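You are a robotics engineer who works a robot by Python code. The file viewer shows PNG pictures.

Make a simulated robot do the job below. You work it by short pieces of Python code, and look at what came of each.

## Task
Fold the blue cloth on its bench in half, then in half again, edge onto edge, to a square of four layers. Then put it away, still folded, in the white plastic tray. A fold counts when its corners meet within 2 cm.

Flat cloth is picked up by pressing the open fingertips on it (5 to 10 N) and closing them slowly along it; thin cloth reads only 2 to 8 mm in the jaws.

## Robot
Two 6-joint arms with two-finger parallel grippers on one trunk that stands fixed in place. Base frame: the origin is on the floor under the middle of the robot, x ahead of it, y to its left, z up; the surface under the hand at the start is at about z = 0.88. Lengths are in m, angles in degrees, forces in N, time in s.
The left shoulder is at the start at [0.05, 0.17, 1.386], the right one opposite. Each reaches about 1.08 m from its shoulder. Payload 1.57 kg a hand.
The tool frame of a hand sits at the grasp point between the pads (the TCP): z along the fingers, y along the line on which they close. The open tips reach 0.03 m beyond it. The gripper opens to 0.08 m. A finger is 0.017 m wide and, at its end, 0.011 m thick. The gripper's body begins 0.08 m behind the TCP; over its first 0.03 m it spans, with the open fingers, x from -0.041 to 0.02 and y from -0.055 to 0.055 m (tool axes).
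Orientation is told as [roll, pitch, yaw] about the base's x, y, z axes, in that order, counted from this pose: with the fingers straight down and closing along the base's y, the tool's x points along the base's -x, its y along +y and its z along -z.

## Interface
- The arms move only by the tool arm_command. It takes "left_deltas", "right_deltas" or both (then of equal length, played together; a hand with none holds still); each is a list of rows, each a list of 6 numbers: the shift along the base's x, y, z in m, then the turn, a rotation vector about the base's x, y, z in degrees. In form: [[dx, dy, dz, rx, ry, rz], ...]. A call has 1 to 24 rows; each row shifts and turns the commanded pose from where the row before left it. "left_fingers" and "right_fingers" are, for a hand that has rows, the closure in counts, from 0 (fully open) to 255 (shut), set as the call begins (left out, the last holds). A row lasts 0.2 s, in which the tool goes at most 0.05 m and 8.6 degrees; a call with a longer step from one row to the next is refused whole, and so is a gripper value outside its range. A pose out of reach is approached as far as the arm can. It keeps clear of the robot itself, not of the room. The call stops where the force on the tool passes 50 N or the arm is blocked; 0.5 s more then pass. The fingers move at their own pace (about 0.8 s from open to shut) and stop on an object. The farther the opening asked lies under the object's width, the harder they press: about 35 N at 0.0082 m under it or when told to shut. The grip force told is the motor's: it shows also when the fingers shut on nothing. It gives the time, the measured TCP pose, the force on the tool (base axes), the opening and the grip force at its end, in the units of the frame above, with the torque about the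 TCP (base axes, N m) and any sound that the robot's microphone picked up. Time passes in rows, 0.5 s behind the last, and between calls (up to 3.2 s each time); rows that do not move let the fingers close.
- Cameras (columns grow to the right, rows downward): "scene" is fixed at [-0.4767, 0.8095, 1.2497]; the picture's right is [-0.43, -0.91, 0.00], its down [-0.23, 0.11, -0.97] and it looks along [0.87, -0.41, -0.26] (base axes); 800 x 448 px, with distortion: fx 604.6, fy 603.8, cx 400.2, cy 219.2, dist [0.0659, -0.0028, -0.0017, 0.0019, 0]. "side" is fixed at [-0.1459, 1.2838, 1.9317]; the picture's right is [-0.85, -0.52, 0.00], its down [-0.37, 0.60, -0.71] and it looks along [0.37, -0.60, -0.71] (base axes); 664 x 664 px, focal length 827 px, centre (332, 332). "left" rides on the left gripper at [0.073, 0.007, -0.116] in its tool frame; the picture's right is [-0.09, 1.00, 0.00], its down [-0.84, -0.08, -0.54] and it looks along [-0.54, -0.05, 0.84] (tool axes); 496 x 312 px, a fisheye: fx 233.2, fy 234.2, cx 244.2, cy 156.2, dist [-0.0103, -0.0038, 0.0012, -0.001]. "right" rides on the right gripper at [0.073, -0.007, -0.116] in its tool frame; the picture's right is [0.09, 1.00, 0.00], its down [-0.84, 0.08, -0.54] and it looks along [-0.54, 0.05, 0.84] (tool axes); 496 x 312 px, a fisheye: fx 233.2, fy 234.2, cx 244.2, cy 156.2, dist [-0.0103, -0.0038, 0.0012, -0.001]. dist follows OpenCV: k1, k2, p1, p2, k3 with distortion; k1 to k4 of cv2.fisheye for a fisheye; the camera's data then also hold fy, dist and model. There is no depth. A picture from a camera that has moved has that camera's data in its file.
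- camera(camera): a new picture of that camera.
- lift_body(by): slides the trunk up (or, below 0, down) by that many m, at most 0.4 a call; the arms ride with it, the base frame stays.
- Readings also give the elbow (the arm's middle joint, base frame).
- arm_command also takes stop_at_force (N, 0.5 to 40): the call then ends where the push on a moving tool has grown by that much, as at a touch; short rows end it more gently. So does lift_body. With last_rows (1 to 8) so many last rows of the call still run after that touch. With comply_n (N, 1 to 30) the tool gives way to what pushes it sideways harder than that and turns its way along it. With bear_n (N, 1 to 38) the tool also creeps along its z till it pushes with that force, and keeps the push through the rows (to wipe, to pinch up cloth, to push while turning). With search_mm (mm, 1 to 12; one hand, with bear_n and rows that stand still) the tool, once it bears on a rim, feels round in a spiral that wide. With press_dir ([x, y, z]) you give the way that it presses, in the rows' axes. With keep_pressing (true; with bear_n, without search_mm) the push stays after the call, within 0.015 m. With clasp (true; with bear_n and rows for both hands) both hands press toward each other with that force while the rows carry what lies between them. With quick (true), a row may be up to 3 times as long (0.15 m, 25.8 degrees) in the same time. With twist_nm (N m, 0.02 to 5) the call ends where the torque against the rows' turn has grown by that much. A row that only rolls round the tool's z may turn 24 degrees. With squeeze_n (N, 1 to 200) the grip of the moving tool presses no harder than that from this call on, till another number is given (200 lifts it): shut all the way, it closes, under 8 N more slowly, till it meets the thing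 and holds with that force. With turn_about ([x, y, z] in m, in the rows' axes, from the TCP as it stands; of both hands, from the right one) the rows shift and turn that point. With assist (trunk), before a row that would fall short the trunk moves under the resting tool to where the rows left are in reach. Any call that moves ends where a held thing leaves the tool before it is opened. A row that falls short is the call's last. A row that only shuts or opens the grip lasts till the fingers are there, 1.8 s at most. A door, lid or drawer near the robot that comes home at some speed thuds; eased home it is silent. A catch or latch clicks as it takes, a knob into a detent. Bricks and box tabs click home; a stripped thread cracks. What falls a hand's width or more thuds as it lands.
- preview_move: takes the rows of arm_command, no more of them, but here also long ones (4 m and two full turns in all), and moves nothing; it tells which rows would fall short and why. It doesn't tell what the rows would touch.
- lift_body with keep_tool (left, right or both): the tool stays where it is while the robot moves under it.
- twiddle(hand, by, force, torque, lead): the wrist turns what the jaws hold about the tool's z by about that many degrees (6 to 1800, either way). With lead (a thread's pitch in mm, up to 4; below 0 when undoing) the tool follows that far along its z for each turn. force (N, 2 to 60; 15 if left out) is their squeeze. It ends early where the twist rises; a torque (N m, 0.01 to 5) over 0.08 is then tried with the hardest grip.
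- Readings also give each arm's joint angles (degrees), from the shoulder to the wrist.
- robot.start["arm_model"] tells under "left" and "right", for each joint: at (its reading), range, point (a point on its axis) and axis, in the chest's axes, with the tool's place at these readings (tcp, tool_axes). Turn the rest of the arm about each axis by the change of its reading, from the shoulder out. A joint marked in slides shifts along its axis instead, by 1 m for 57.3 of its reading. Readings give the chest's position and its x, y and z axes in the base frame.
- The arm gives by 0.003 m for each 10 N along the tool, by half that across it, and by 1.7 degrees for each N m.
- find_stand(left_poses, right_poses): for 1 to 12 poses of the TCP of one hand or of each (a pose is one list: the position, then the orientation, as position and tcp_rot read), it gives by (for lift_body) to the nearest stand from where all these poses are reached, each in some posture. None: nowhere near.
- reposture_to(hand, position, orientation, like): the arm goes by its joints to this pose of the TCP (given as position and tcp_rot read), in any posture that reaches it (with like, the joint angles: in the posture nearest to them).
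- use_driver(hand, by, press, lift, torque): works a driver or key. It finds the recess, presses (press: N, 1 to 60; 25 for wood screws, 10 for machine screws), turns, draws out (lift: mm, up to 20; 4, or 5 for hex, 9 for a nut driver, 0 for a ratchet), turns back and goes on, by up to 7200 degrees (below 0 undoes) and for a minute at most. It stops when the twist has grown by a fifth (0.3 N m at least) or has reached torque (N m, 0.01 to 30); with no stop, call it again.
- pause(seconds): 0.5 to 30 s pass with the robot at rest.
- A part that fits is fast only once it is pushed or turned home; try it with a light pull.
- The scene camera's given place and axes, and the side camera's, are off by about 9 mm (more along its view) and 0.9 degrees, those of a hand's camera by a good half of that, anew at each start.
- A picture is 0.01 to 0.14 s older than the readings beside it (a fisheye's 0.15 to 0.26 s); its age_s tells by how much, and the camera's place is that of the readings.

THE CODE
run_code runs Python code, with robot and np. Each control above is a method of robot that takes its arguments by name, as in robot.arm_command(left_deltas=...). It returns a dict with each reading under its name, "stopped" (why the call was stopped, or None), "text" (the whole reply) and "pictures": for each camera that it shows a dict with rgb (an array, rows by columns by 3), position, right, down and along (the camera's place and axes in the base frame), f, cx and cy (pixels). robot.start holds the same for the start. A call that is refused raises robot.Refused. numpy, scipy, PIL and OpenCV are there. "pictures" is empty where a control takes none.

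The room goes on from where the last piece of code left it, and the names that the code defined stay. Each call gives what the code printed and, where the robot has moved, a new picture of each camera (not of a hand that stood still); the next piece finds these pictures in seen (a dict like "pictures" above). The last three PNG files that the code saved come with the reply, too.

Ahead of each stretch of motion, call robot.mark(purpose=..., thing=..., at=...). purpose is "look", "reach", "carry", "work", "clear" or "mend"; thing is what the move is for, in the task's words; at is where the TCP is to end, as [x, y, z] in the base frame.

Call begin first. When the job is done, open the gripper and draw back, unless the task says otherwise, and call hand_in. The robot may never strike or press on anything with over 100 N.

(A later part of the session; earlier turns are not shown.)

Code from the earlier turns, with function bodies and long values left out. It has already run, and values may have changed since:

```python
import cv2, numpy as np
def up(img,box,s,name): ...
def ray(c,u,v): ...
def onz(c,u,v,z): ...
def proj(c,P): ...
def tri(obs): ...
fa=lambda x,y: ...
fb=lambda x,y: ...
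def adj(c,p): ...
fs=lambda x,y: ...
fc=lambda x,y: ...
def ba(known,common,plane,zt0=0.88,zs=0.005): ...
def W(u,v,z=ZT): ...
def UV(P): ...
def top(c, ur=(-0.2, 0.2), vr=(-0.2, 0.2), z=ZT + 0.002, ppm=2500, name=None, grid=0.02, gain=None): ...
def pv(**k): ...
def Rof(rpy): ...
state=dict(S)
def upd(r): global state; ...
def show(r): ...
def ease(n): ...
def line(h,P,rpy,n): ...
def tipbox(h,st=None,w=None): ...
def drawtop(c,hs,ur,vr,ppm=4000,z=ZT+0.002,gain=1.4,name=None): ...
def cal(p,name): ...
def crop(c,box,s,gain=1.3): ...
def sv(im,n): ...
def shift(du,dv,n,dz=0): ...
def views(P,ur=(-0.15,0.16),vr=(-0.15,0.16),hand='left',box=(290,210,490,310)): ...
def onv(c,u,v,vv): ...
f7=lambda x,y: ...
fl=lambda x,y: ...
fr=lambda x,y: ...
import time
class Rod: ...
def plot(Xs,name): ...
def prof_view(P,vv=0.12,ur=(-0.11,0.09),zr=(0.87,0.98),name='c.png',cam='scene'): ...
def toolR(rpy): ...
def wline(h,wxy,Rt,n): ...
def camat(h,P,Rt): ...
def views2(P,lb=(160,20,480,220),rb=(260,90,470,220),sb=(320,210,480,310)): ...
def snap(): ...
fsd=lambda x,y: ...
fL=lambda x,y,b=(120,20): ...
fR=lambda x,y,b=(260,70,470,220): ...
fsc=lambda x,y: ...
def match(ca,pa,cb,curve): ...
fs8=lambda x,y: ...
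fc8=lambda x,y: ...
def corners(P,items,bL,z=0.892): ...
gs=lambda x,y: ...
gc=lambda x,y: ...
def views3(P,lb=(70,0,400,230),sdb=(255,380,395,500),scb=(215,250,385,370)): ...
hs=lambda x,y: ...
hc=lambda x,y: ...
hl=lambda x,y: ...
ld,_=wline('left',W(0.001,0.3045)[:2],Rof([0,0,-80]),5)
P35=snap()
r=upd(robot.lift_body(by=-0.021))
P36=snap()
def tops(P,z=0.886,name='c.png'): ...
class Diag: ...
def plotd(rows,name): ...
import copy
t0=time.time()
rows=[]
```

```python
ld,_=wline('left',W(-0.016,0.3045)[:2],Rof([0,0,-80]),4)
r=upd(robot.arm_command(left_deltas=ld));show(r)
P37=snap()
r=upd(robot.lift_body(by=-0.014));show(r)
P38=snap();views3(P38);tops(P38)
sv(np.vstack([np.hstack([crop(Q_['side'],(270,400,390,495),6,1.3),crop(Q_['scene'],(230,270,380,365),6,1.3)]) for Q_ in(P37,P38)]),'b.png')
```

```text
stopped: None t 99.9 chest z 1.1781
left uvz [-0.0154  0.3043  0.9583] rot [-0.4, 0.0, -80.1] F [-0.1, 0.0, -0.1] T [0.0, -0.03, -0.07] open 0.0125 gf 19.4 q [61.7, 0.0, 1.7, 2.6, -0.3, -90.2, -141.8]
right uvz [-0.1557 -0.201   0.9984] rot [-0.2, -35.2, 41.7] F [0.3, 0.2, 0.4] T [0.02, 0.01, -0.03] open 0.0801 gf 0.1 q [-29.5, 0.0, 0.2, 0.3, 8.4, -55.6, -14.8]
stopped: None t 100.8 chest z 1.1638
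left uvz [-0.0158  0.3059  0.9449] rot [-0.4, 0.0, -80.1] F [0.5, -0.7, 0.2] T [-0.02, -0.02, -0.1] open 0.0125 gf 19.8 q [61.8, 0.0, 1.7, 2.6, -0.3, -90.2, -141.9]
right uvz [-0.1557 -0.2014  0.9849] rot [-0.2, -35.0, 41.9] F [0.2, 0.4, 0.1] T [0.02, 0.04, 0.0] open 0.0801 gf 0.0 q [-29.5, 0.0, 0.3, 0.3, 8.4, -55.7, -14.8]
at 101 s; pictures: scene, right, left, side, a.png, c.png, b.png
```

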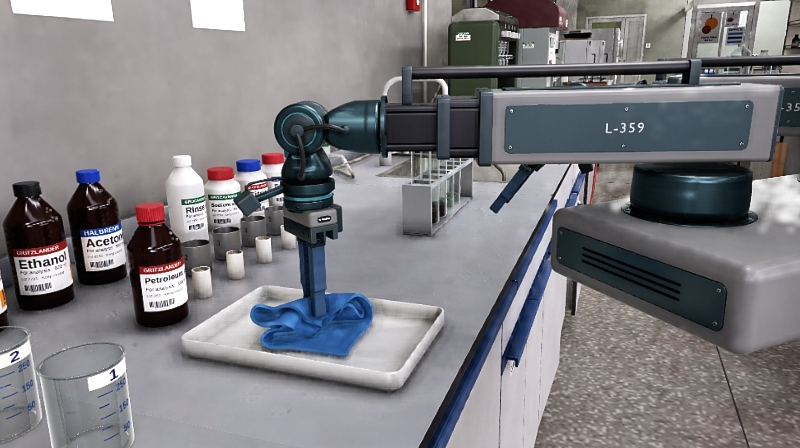

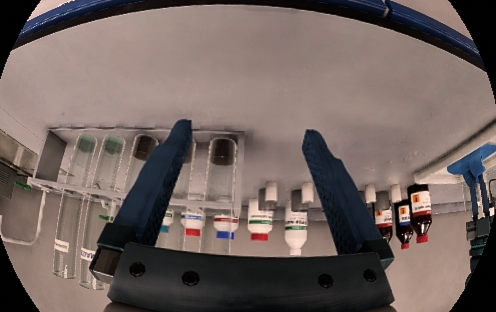

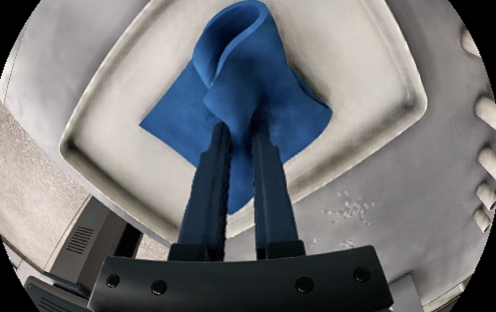

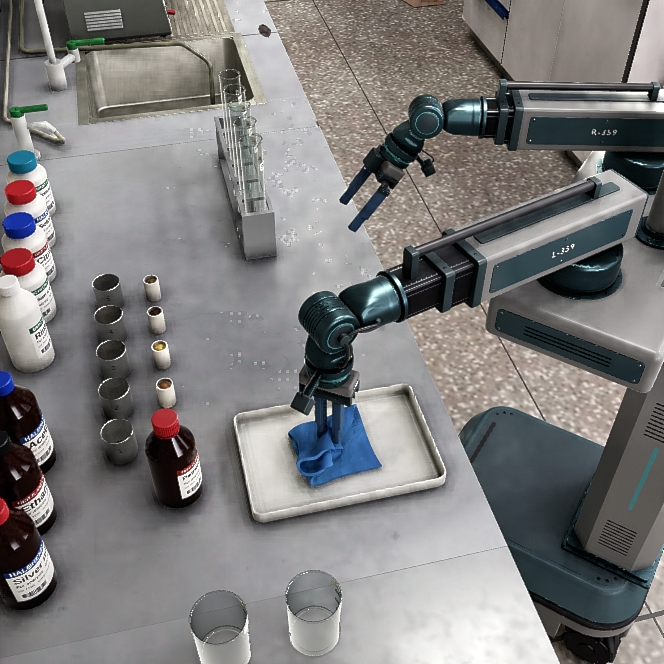

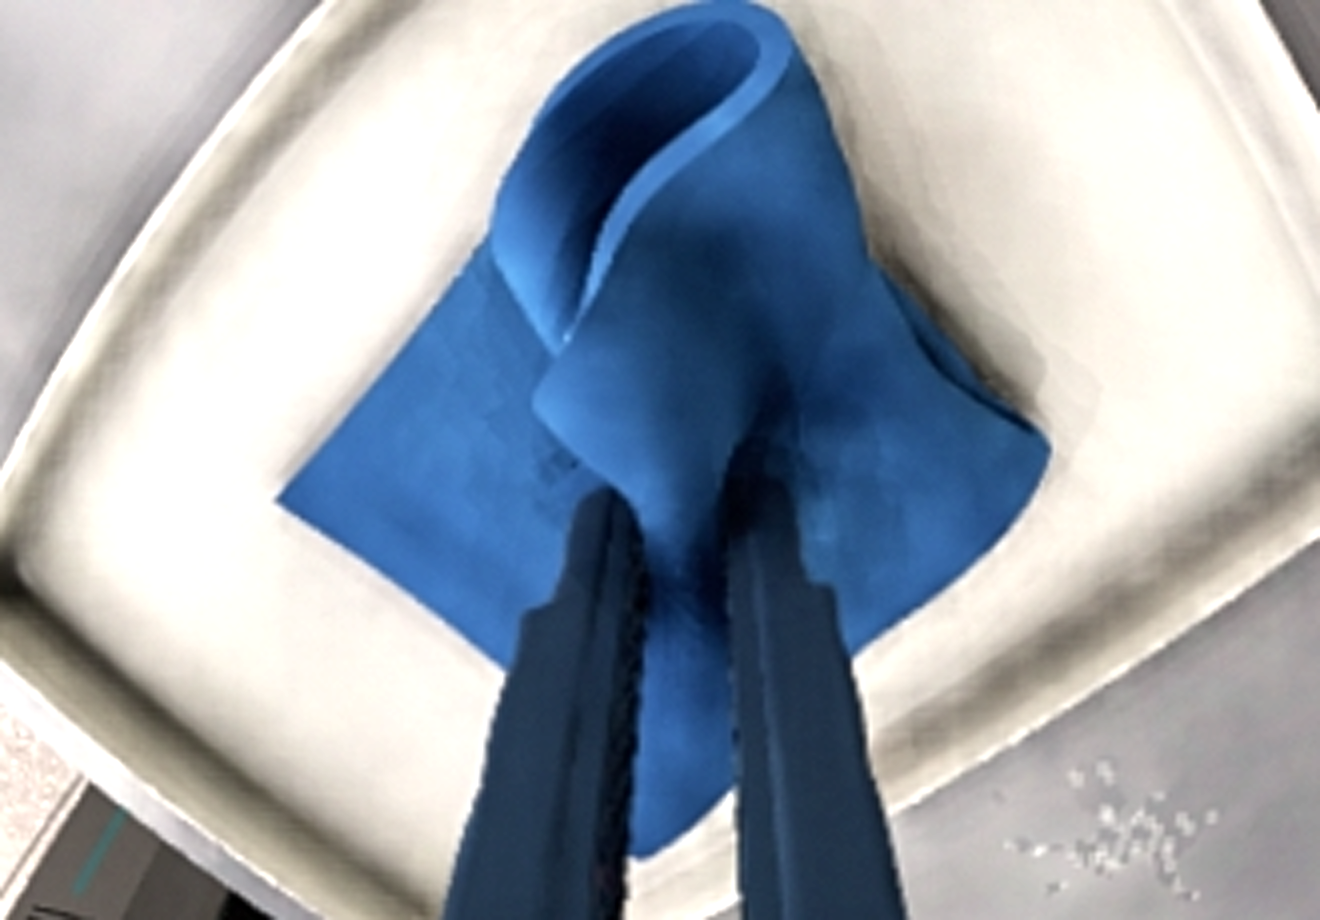

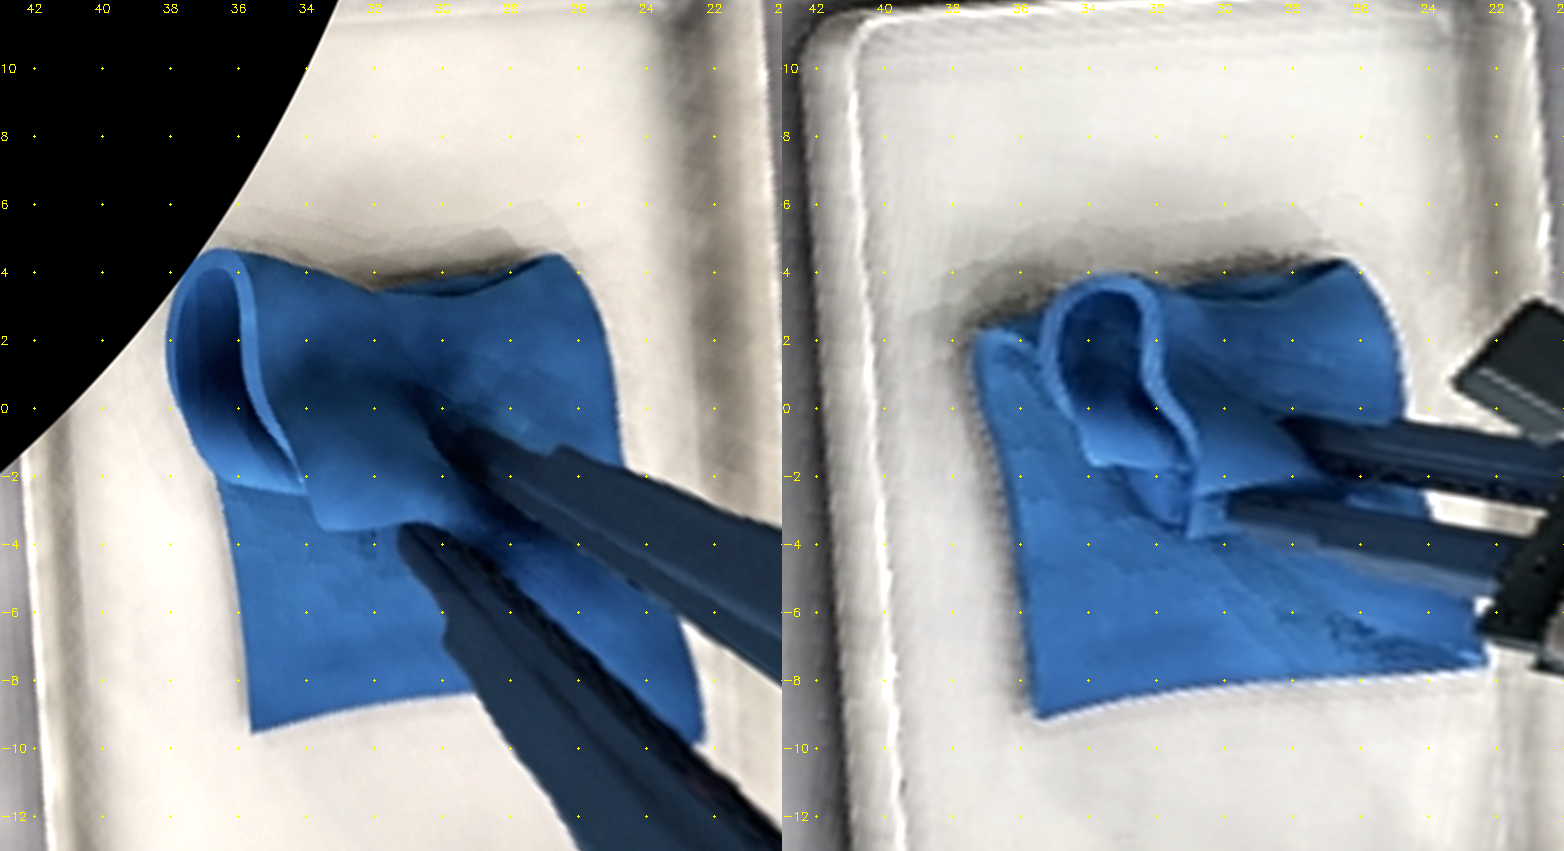

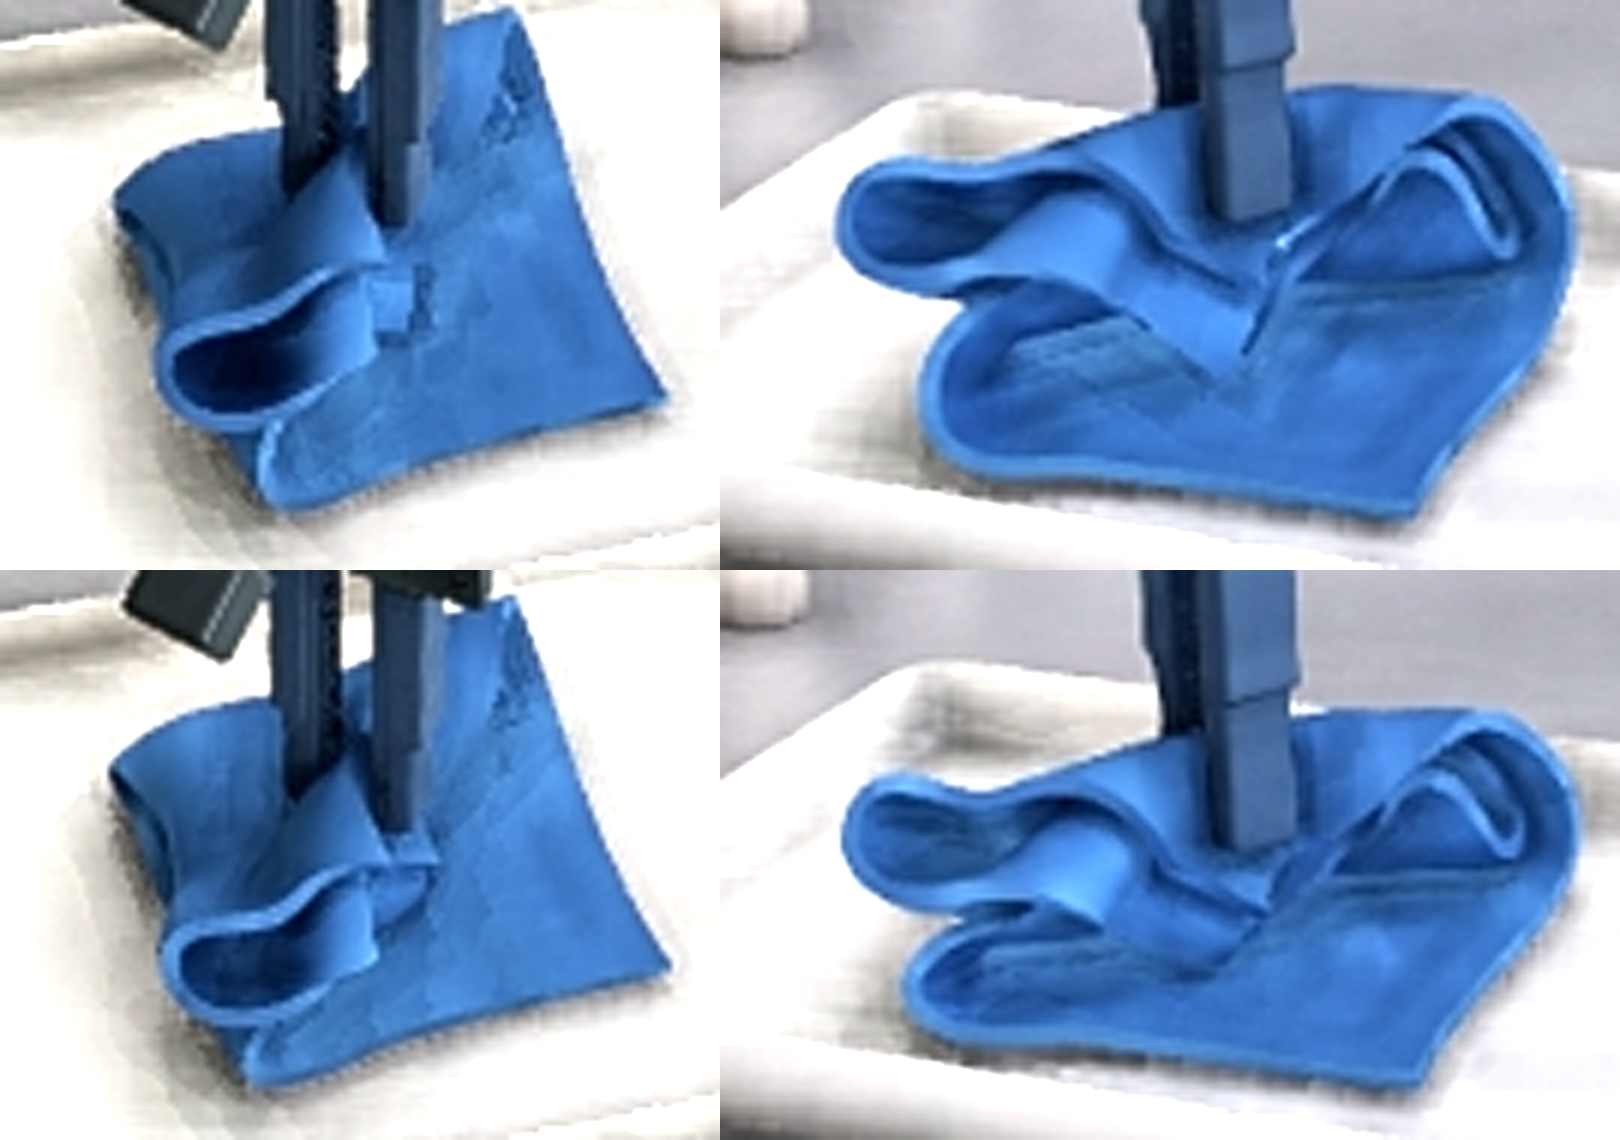

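```python
import inspect
print(state)
P39=snap()
views3(P39)
tops(P39,0.89)
```

```text
{'stopped': None, 'text': 'time_s: 100.8\nleft_position: [0.2722, 0.5896, 0.9449]\nleft_tcp_rot: [-0.4, 0.0, -80.1]\nleft_contact_force: [0.5, -0.7, 0.2]\nleft_wrist_torque: [-0.02, -0.02, -0.1]\nleft_opening: 0.0125\nleft_finger_force: 19.8\nleft_joint angles: [61.8, 0.0, 1.7, 2.6, -0.3, -90.2, -141.9]\nleft_elbow: [0.2286, 0.5001, 1.1667]\nright_position: [0.5028, 0.1165, 0.9849]\nright_tcp_rot: [-0.2, -35.0, 41.9]\nright_contact_force: [0.2, 0.4, 0.1]\nright_wrist_torque: [0.02, 0.04, 0.0]\nright_opening: 0.0801\nright_finger_force: 0.0\nright_joint angles: [-29.5, 0.0, 0.3, 0.3, 8.4, -55.7, -14.8]\nright_elbow: [0.3205, -0.0164, 1.1607]\ntrunk travel left (down, up): [-0.67, 0.3]\nchest position: [0.0005, 0.0006, 1.1638]\nchest axes: [[1.0, 0.0, -0.0005], [0.0, 1.0, -0.0009], [0.0005, 0.0009, 1.0]]', 'time_s': 100.8, 'left_position': [0.2722, 0.5896, 0.9449], 'left_tcp_rot': [-0.4, 0.0, -80.1], 'left_contact_force': [0.5, -0.7, 0.2], 'left_wrist_torque': [-0.02, -0.02, -0.1], 'left_opening': 0.0125, 'left_finger_force': 19.8, 'left_joint angles': [61.8, 0.0, 1.7, 2.6, -0.3, -90.2, -141.9], 'left_elbow': [0.2286, 0.5001, 1.1667], 'right_position': [0.5028, 0.1165, 0.9849], 'right_tcp_rot': [-0.2, -35.0, 41.9], 'right_contact_force': [0.2, 0.4, 0.1], 'right_wrist_torque': [0.02, 0.04, 0.0], 'right_opening': 0.0801, 'right_finger_force': 0.0, 'right_joint angles': [-29.5, 0.0, 0.3, 0.3, 8.4, -55.7, -14.8], 'right_elbow': [0.3205, -0.0164, 1.1607], 'trunk travel left (down, up)': [-0.67, 0.3], 'chest position': [0.0005, 0.0006, 1.1638], 'chest axes': [[1.0, 0.0, -0.0005], [0.0, 1.0, -0.0009], [0.0005, 0.0009, 1.0]], 'pictures': {}, 'arm_model': {'left': {'at': [0.0, 0.01, 8.47, 11.1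, -0.01, -89.96, 0.03], 'range': [[-107.0, 107.0], [0.0, 0.0], [0.0, 14.0], [0.0, 14.0], [-164.0, 164.0], [-115.0, 115.0], [-172.0, 172.0]], 'point': [[0.0479, 0.1696, -0.1091], [0.0477, 0.1695, 0.0009], [0.4755, 0.1695, 0.0016], [0.6893, 0.1695, 0.0019], [0.6893, 0.1695, 0.0019], [0.7893, 0.1695, 0.0021], [0.7895, 0.1695, -0.0629]], 'axis': [[-0.0017, -0.0003, 1.0], [0.0, 0.0, 0.0], [1.0, -0.0001, 0.0017], [1.0, -0.0001, 0.0017], [-1.0, 0.0001, -0.0017], [-0.0001, -1.0, -0.0005], [-0.0023, -0.0005, 1.0]], 'slides': [False, False, True, True, False, False, False], 'tcp': [0.7898, 0.1696, -0.2179], 'tool_axes': [[-1.0, -0.0004, -0.0024], [-0.0004, 1.0, 0.0005], [0.0023, 0.0005, -1.0]]}, 'right': {'at': [-17.9, 0.01, 7.59, 9.64, -0.02, -89.97, 17.9], 'range': [[-107.0, 107.0], [0.0, 0.0], [0.0, 14.0], [0.0, 14.0], [-164.0, 164.0], [-115.0, 115.0], [-172.0, 172.0]], 'point': [[0.0479, -0.1704, -0.1093], [0.0477, -0.1705, 0.0007], [0.4403, -0.0437, 0.0014], [0.6194, 0.0142, 0.0018], [0.6194, 0.0142, 0.0018], [0.7146, 0.0449, 0.0019], [0.7147, 0.0449, -0.0631]], 'axis': [[0.0017, 0.0003, -1.0], [0.0, 0.0, 0.0], [0.9516, 0.3073, 0.0017], [0.9516, 0.3073, 0.0017], [0.9516, 0.3073, 0.0017], [0.3073, -0.9516, 0.0005], [0.0023, 0.0002, -1.0]], 'slides': [False, False, True, True, False, False, False], 'tcp': [0.7151, 0.0449, -0.2181], 'tool_axes': [[-1.0, 0.0, -0.0023], [0.0, 1.0, 0.0002], [0.0023, 0.0002, -1.0]]}}, "left joints allow a turn about the tool's z of": [30.0, -310.0], "right joints allow a turn about the tool's z of": [180.0, -150.0], 'left_mean force': [0.24, 0.19, 7.82], 'right_mean force': [0.13, 0.08, 0.09]}
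at 101 s; pictures: a.png, b.png, c.png
```

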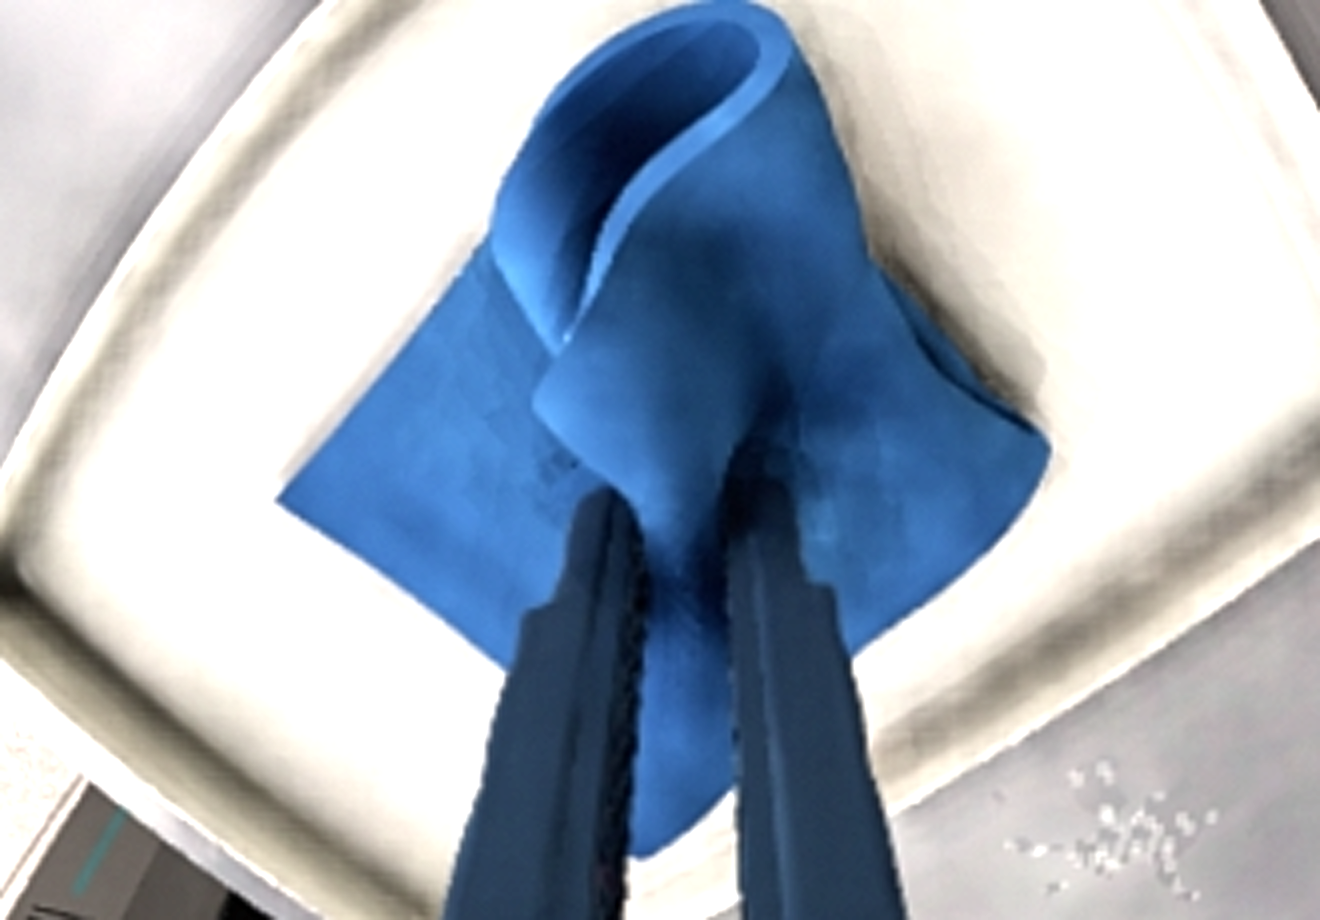

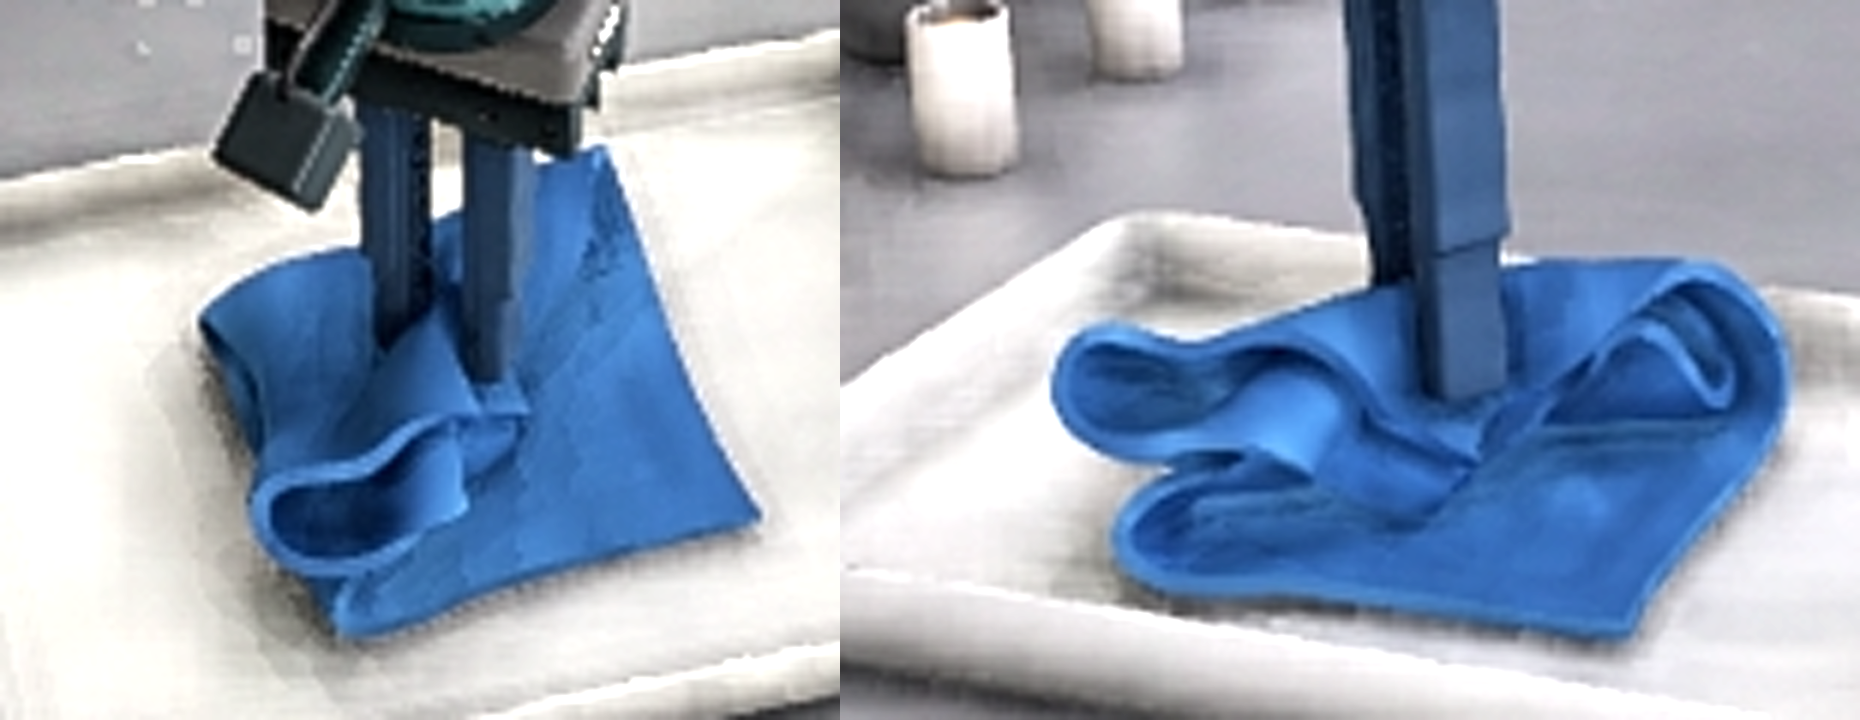

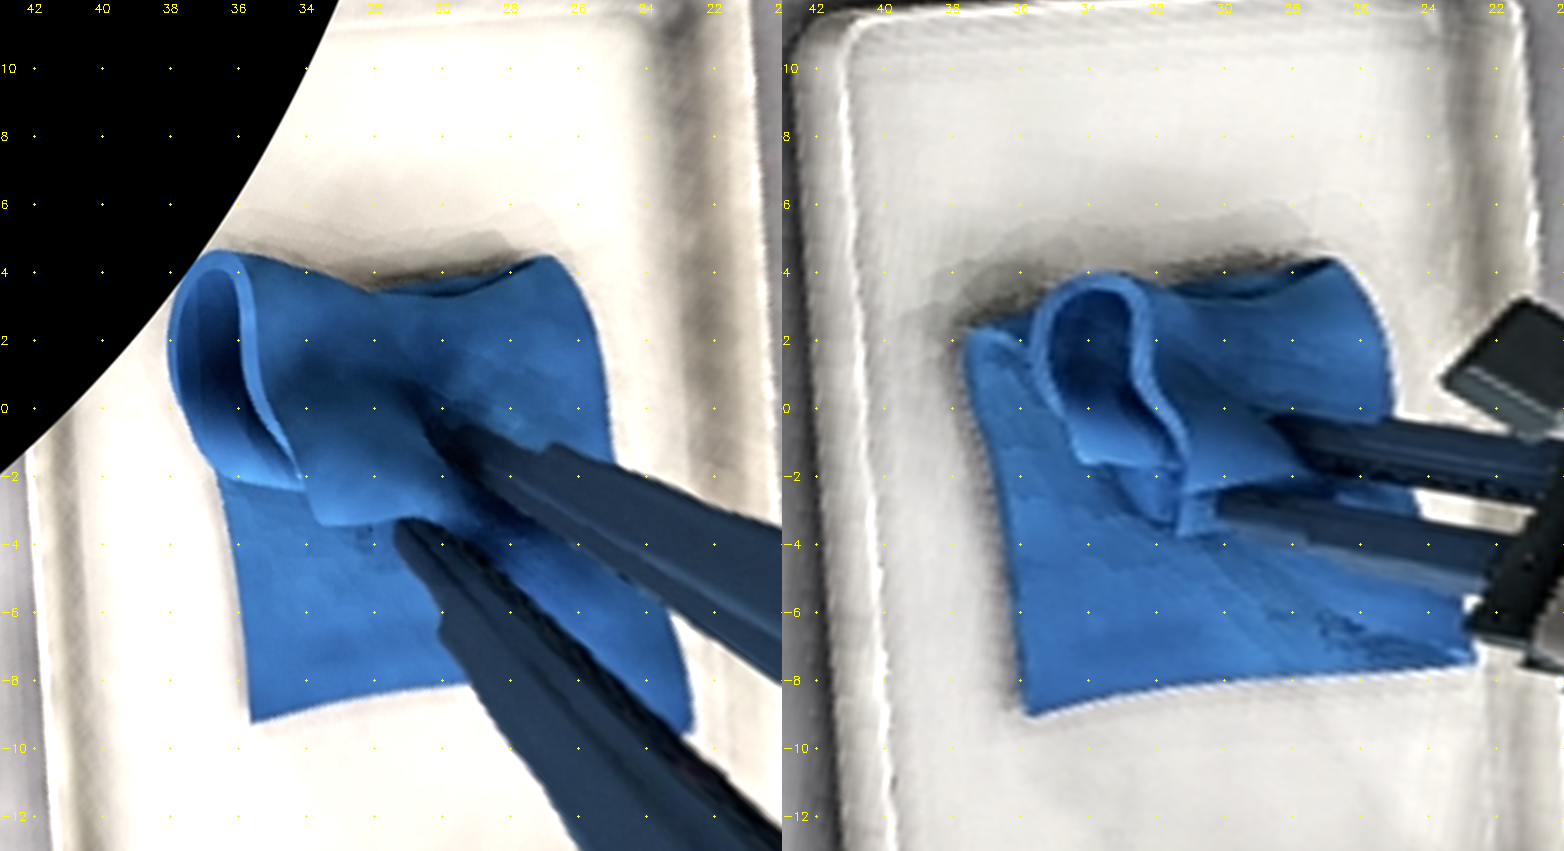

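```python
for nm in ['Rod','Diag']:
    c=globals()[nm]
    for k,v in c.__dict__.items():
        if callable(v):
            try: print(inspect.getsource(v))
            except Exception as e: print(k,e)
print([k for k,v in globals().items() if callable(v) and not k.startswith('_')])
# denoised scene and left views
def avg(name,n=8):
    ps=[robot.camera(camera=name)['pictures'][name] for _ in range(n)]
    p=dict(ps[-1]);p['rgb']=np.mean([q['rgb'].astype(float) for q in ps],0).round().astype(np.uint8);return p
A39={k:avg(k) for k in('scene','side','left')}
sv(np.hstack([crop(A39['scene'],(245,280,380,365),10,1.3)]),'b.png')
```

```text
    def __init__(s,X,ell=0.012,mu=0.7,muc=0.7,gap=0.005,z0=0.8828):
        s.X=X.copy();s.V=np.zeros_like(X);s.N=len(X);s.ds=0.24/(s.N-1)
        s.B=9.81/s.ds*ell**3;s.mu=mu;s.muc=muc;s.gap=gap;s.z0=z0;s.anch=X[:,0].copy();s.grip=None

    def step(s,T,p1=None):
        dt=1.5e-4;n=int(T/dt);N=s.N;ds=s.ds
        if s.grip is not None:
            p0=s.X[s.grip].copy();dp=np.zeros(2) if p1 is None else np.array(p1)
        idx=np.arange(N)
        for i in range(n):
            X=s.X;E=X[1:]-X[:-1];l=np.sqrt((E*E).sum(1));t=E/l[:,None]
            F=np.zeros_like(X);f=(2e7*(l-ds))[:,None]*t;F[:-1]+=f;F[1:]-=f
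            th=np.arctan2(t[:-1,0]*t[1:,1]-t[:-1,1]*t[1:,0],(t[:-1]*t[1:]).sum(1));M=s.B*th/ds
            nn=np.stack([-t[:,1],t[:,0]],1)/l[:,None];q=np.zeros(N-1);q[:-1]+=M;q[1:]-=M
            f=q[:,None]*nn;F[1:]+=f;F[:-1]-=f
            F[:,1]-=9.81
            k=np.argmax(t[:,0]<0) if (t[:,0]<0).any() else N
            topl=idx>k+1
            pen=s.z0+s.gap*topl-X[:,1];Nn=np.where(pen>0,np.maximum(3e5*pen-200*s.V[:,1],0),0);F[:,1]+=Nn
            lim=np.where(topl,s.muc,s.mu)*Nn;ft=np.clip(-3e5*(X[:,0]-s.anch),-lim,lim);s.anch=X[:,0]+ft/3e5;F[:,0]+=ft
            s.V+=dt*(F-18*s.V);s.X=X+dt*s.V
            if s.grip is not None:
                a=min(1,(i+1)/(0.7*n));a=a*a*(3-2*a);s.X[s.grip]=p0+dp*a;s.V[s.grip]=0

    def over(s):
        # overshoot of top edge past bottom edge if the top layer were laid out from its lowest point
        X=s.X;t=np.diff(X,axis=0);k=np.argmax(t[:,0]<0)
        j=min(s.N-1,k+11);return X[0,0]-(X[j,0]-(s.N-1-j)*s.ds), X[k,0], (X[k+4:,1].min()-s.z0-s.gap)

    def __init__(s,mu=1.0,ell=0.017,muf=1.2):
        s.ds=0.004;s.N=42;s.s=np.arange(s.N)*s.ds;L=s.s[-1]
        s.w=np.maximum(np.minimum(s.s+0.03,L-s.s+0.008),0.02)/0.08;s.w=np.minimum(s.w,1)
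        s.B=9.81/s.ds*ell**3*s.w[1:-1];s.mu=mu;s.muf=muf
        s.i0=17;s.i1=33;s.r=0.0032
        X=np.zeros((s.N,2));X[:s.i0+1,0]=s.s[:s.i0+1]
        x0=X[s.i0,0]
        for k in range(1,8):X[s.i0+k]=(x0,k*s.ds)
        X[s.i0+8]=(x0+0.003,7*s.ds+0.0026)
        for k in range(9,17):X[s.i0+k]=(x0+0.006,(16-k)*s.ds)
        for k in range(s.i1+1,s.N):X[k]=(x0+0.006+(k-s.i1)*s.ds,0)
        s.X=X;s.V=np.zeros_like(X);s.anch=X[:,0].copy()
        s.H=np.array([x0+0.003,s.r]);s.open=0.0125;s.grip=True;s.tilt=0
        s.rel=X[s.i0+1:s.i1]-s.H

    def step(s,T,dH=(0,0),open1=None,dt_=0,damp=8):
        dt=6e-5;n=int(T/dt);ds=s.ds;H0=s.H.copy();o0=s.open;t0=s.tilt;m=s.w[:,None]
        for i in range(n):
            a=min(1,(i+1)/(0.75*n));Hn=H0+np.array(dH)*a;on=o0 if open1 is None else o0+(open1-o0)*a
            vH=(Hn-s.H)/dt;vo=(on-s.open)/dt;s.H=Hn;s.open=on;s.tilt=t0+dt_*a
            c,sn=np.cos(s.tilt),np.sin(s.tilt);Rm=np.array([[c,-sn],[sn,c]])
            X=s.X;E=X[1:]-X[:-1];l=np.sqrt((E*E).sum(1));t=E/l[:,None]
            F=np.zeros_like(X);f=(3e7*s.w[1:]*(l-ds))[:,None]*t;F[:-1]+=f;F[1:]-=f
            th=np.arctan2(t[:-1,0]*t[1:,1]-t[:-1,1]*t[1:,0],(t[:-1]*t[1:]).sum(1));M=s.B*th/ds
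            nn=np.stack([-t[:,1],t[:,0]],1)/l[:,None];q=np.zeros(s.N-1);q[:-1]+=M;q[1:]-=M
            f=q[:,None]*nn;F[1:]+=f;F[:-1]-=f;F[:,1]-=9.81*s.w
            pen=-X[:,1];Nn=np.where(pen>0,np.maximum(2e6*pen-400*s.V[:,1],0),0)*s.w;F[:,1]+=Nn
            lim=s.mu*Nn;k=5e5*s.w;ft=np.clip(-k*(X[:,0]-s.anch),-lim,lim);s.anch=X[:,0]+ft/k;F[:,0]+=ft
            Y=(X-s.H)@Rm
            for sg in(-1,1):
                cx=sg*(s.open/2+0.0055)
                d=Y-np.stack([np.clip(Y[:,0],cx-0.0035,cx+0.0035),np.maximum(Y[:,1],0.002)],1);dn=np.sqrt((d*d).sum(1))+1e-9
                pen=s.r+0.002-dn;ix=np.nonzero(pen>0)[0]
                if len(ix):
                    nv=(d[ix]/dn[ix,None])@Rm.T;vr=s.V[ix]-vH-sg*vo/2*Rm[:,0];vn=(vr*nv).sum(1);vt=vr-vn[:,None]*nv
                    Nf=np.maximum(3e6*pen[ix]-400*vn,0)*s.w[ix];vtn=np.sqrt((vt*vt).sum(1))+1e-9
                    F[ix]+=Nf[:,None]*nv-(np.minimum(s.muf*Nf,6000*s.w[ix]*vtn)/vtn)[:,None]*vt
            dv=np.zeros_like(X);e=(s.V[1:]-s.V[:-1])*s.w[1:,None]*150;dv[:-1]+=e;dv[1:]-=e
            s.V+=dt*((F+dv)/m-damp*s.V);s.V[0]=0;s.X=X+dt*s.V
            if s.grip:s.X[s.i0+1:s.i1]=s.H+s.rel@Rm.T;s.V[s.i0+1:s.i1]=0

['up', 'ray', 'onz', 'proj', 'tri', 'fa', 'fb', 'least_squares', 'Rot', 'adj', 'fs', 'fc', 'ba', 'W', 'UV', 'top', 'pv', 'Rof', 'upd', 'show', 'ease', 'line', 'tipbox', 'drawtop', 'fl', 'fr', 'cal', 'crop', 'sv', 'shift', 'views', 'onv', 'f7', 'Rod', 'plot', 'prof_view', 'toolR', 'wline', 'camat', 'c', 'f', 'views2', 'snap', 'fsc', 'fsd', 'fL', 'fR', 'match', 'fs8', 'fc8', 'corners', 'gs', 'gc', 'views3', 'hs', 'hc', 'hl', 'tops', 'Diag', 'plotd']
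at 101 s; pictures: b.png
```

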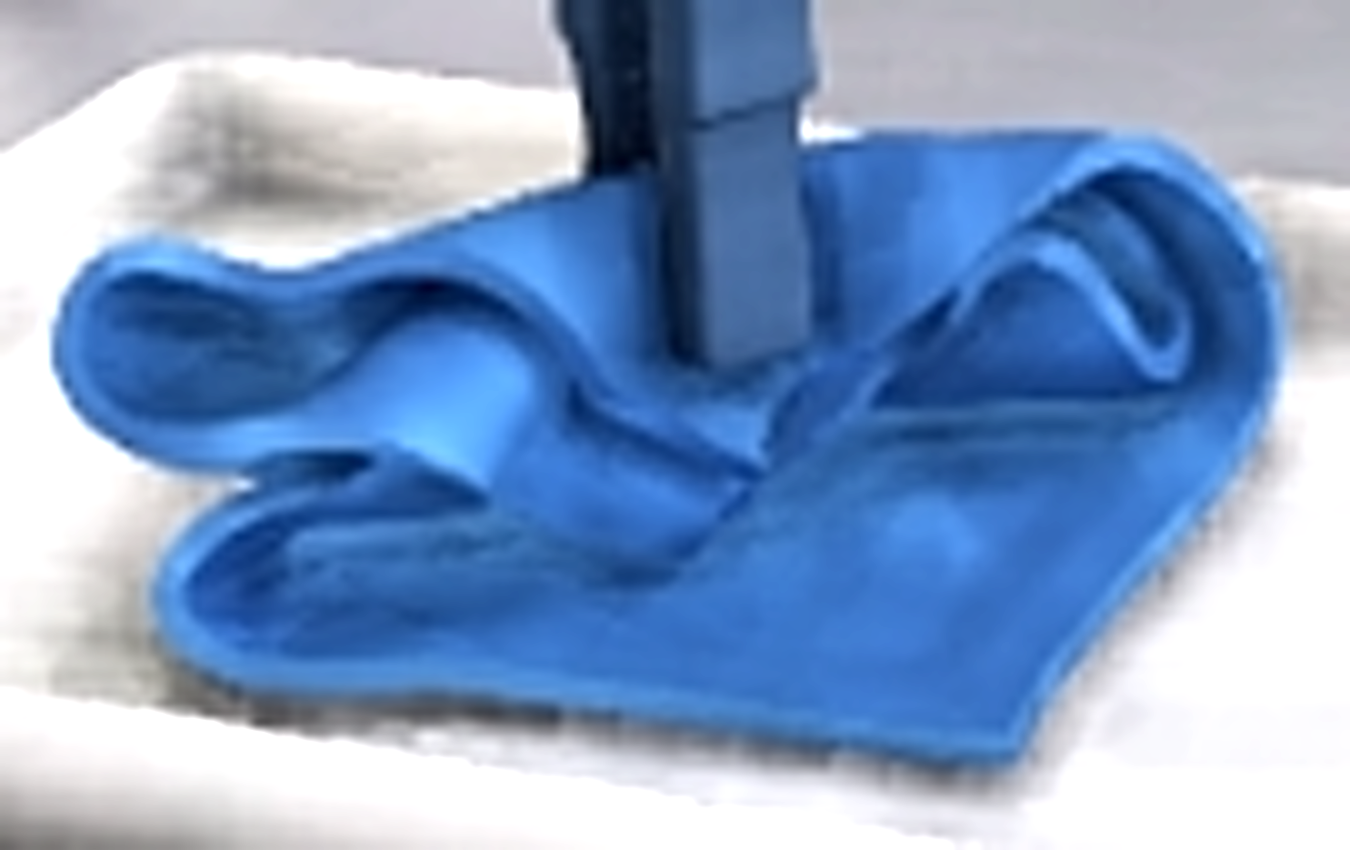

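```python
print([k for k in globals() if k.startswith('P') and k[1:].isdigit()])
sv(np.hstack([crop(P[k],(245,265,380,365),7,1.3) for P in (P37,A39) for k in ['scene']]),'a.png')
sv(np.hstack([crop(P[k],(280,405,390,495),8,1.3) for P in (P37,A39) for k in ['side']]),'b.png')
sv(np.hstack([crop(P[k],(150,0,310,170),6,1.4) for P in (P37,A39) for k in ['left']]),'c.png')
```

```text
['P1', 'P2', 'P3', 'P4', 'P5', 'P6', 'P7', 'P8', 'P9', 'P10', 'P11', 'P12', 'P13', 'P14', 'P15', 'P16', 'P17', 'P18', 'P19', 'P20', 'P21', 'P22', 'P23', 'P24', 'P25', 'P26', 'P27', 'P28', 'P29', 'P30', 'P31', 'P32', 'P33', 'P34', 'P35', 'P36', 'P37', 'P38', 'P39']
at 101 s; pictures: a.png, b.png, c.png
```

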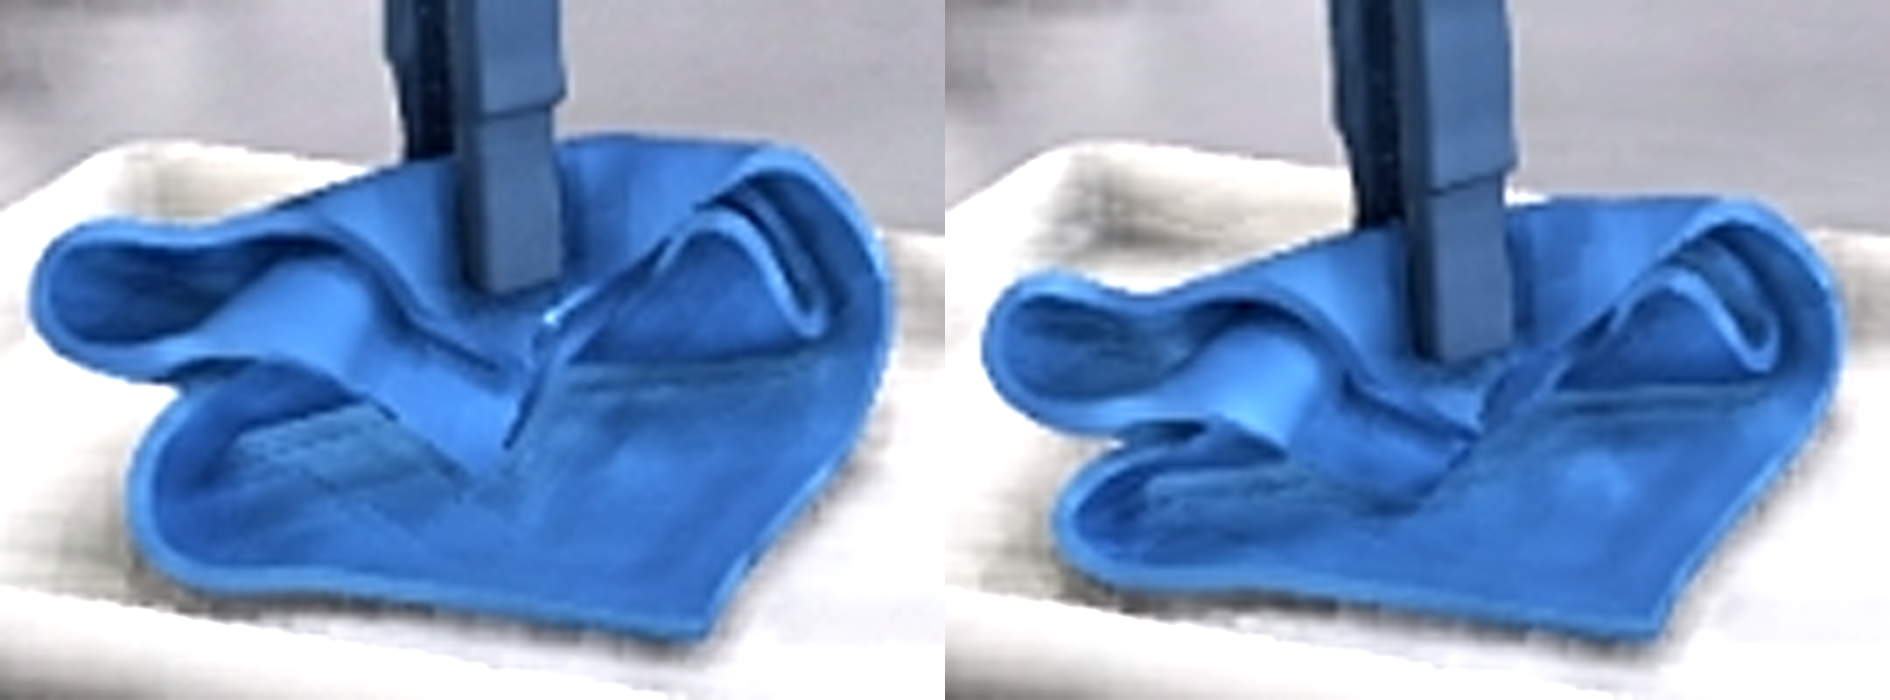

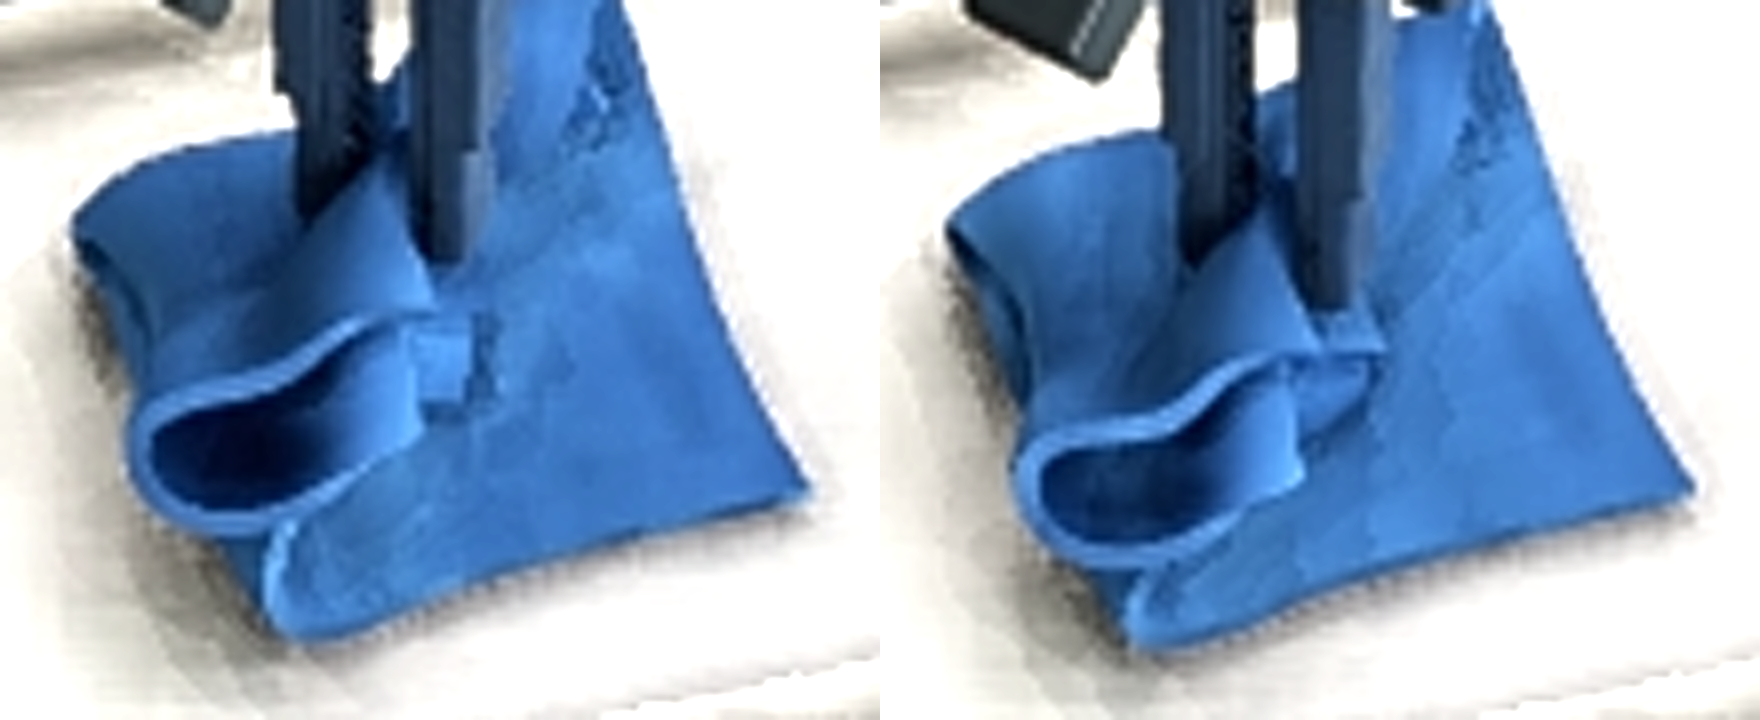

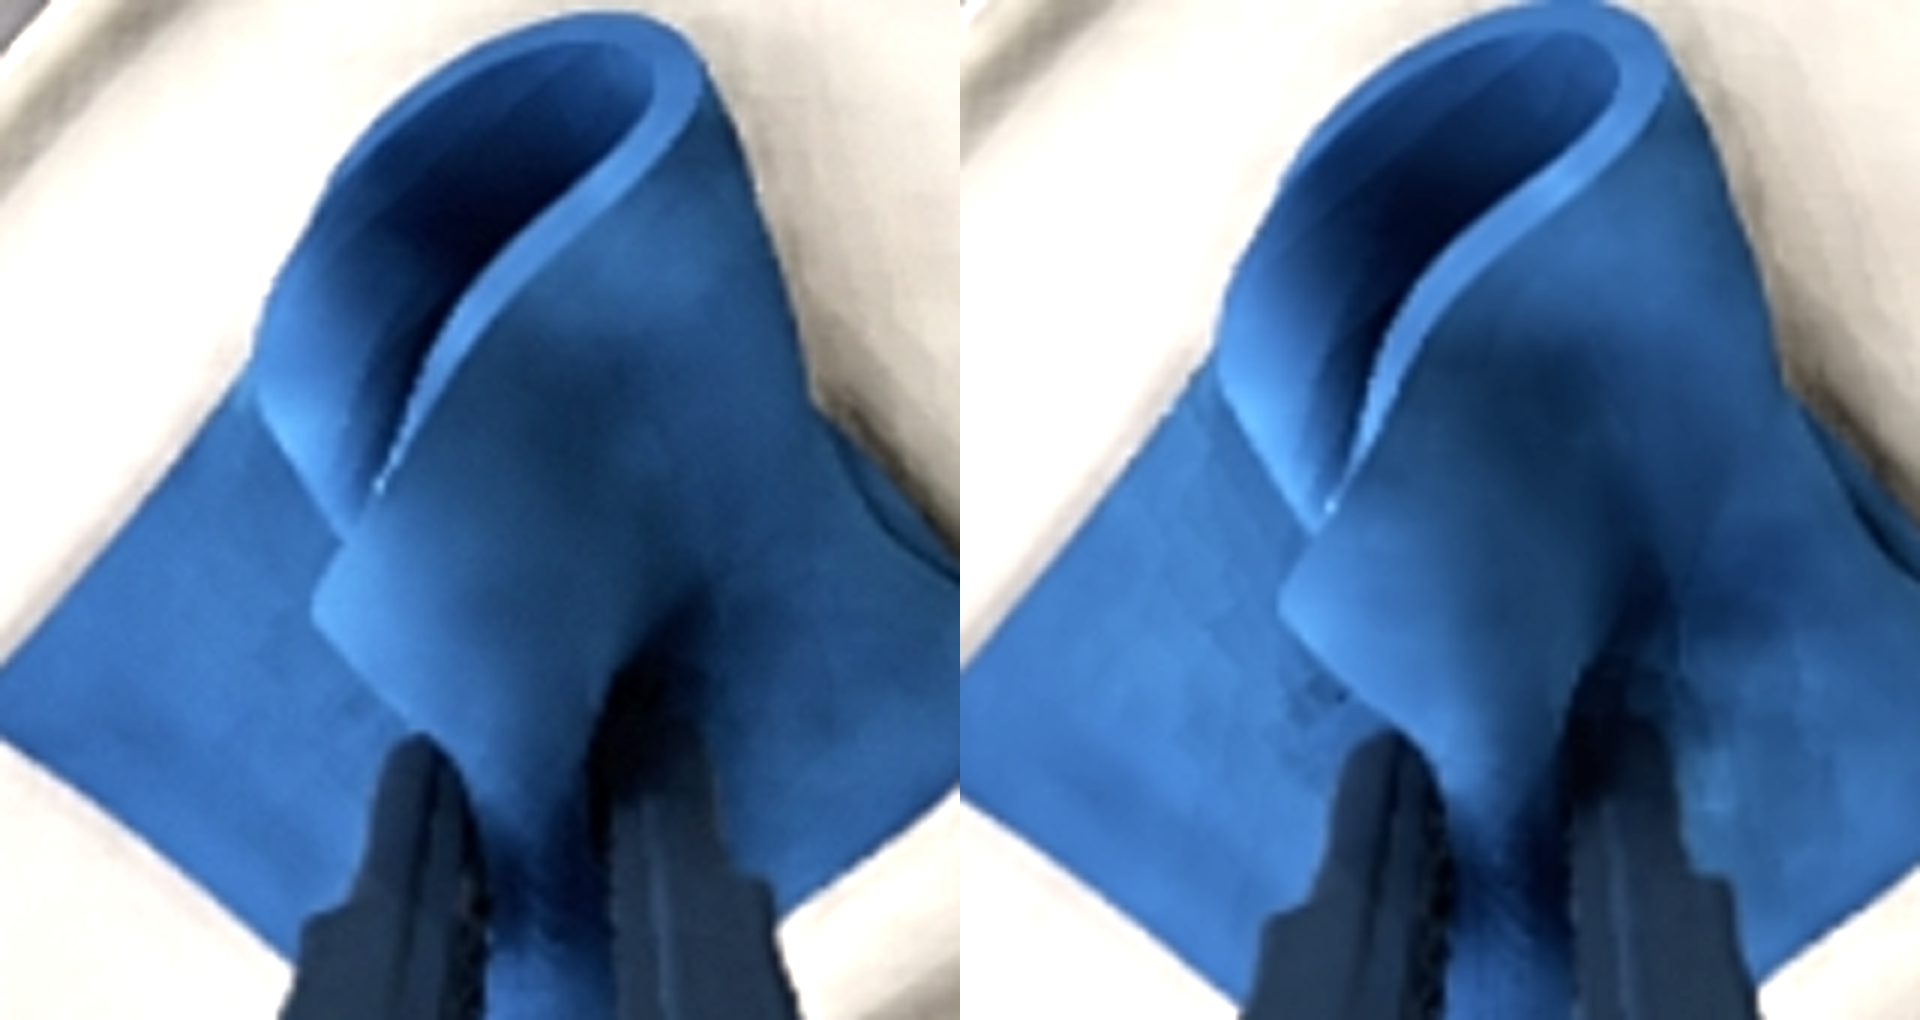

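```python
import copy,time,os
print(os.cpu_count())
t0=time.time()
def prep(ell,mu,tilt,h,dx=0):
    d=Diag(mu=mu,ell=ell)
    d.step(0.25,dH=(-0.012,0.055),damp=25)
    d.step(0.25,dH=(0.012+dx,0),dt_=np.radians(tilt),damp=25)
    d.step(0.25,dH=(0,h-0.058),damp=25)
    return d
d=prep(0.017,1.0,28,0.04)
print(time.time()-t0,d.X[-1],d.H)
```

```text
2
3.8335726261138916 [0.0818 0.0075] [0.071  0.0402]
at 101 s; pictures: none, as the robot has not moved
```

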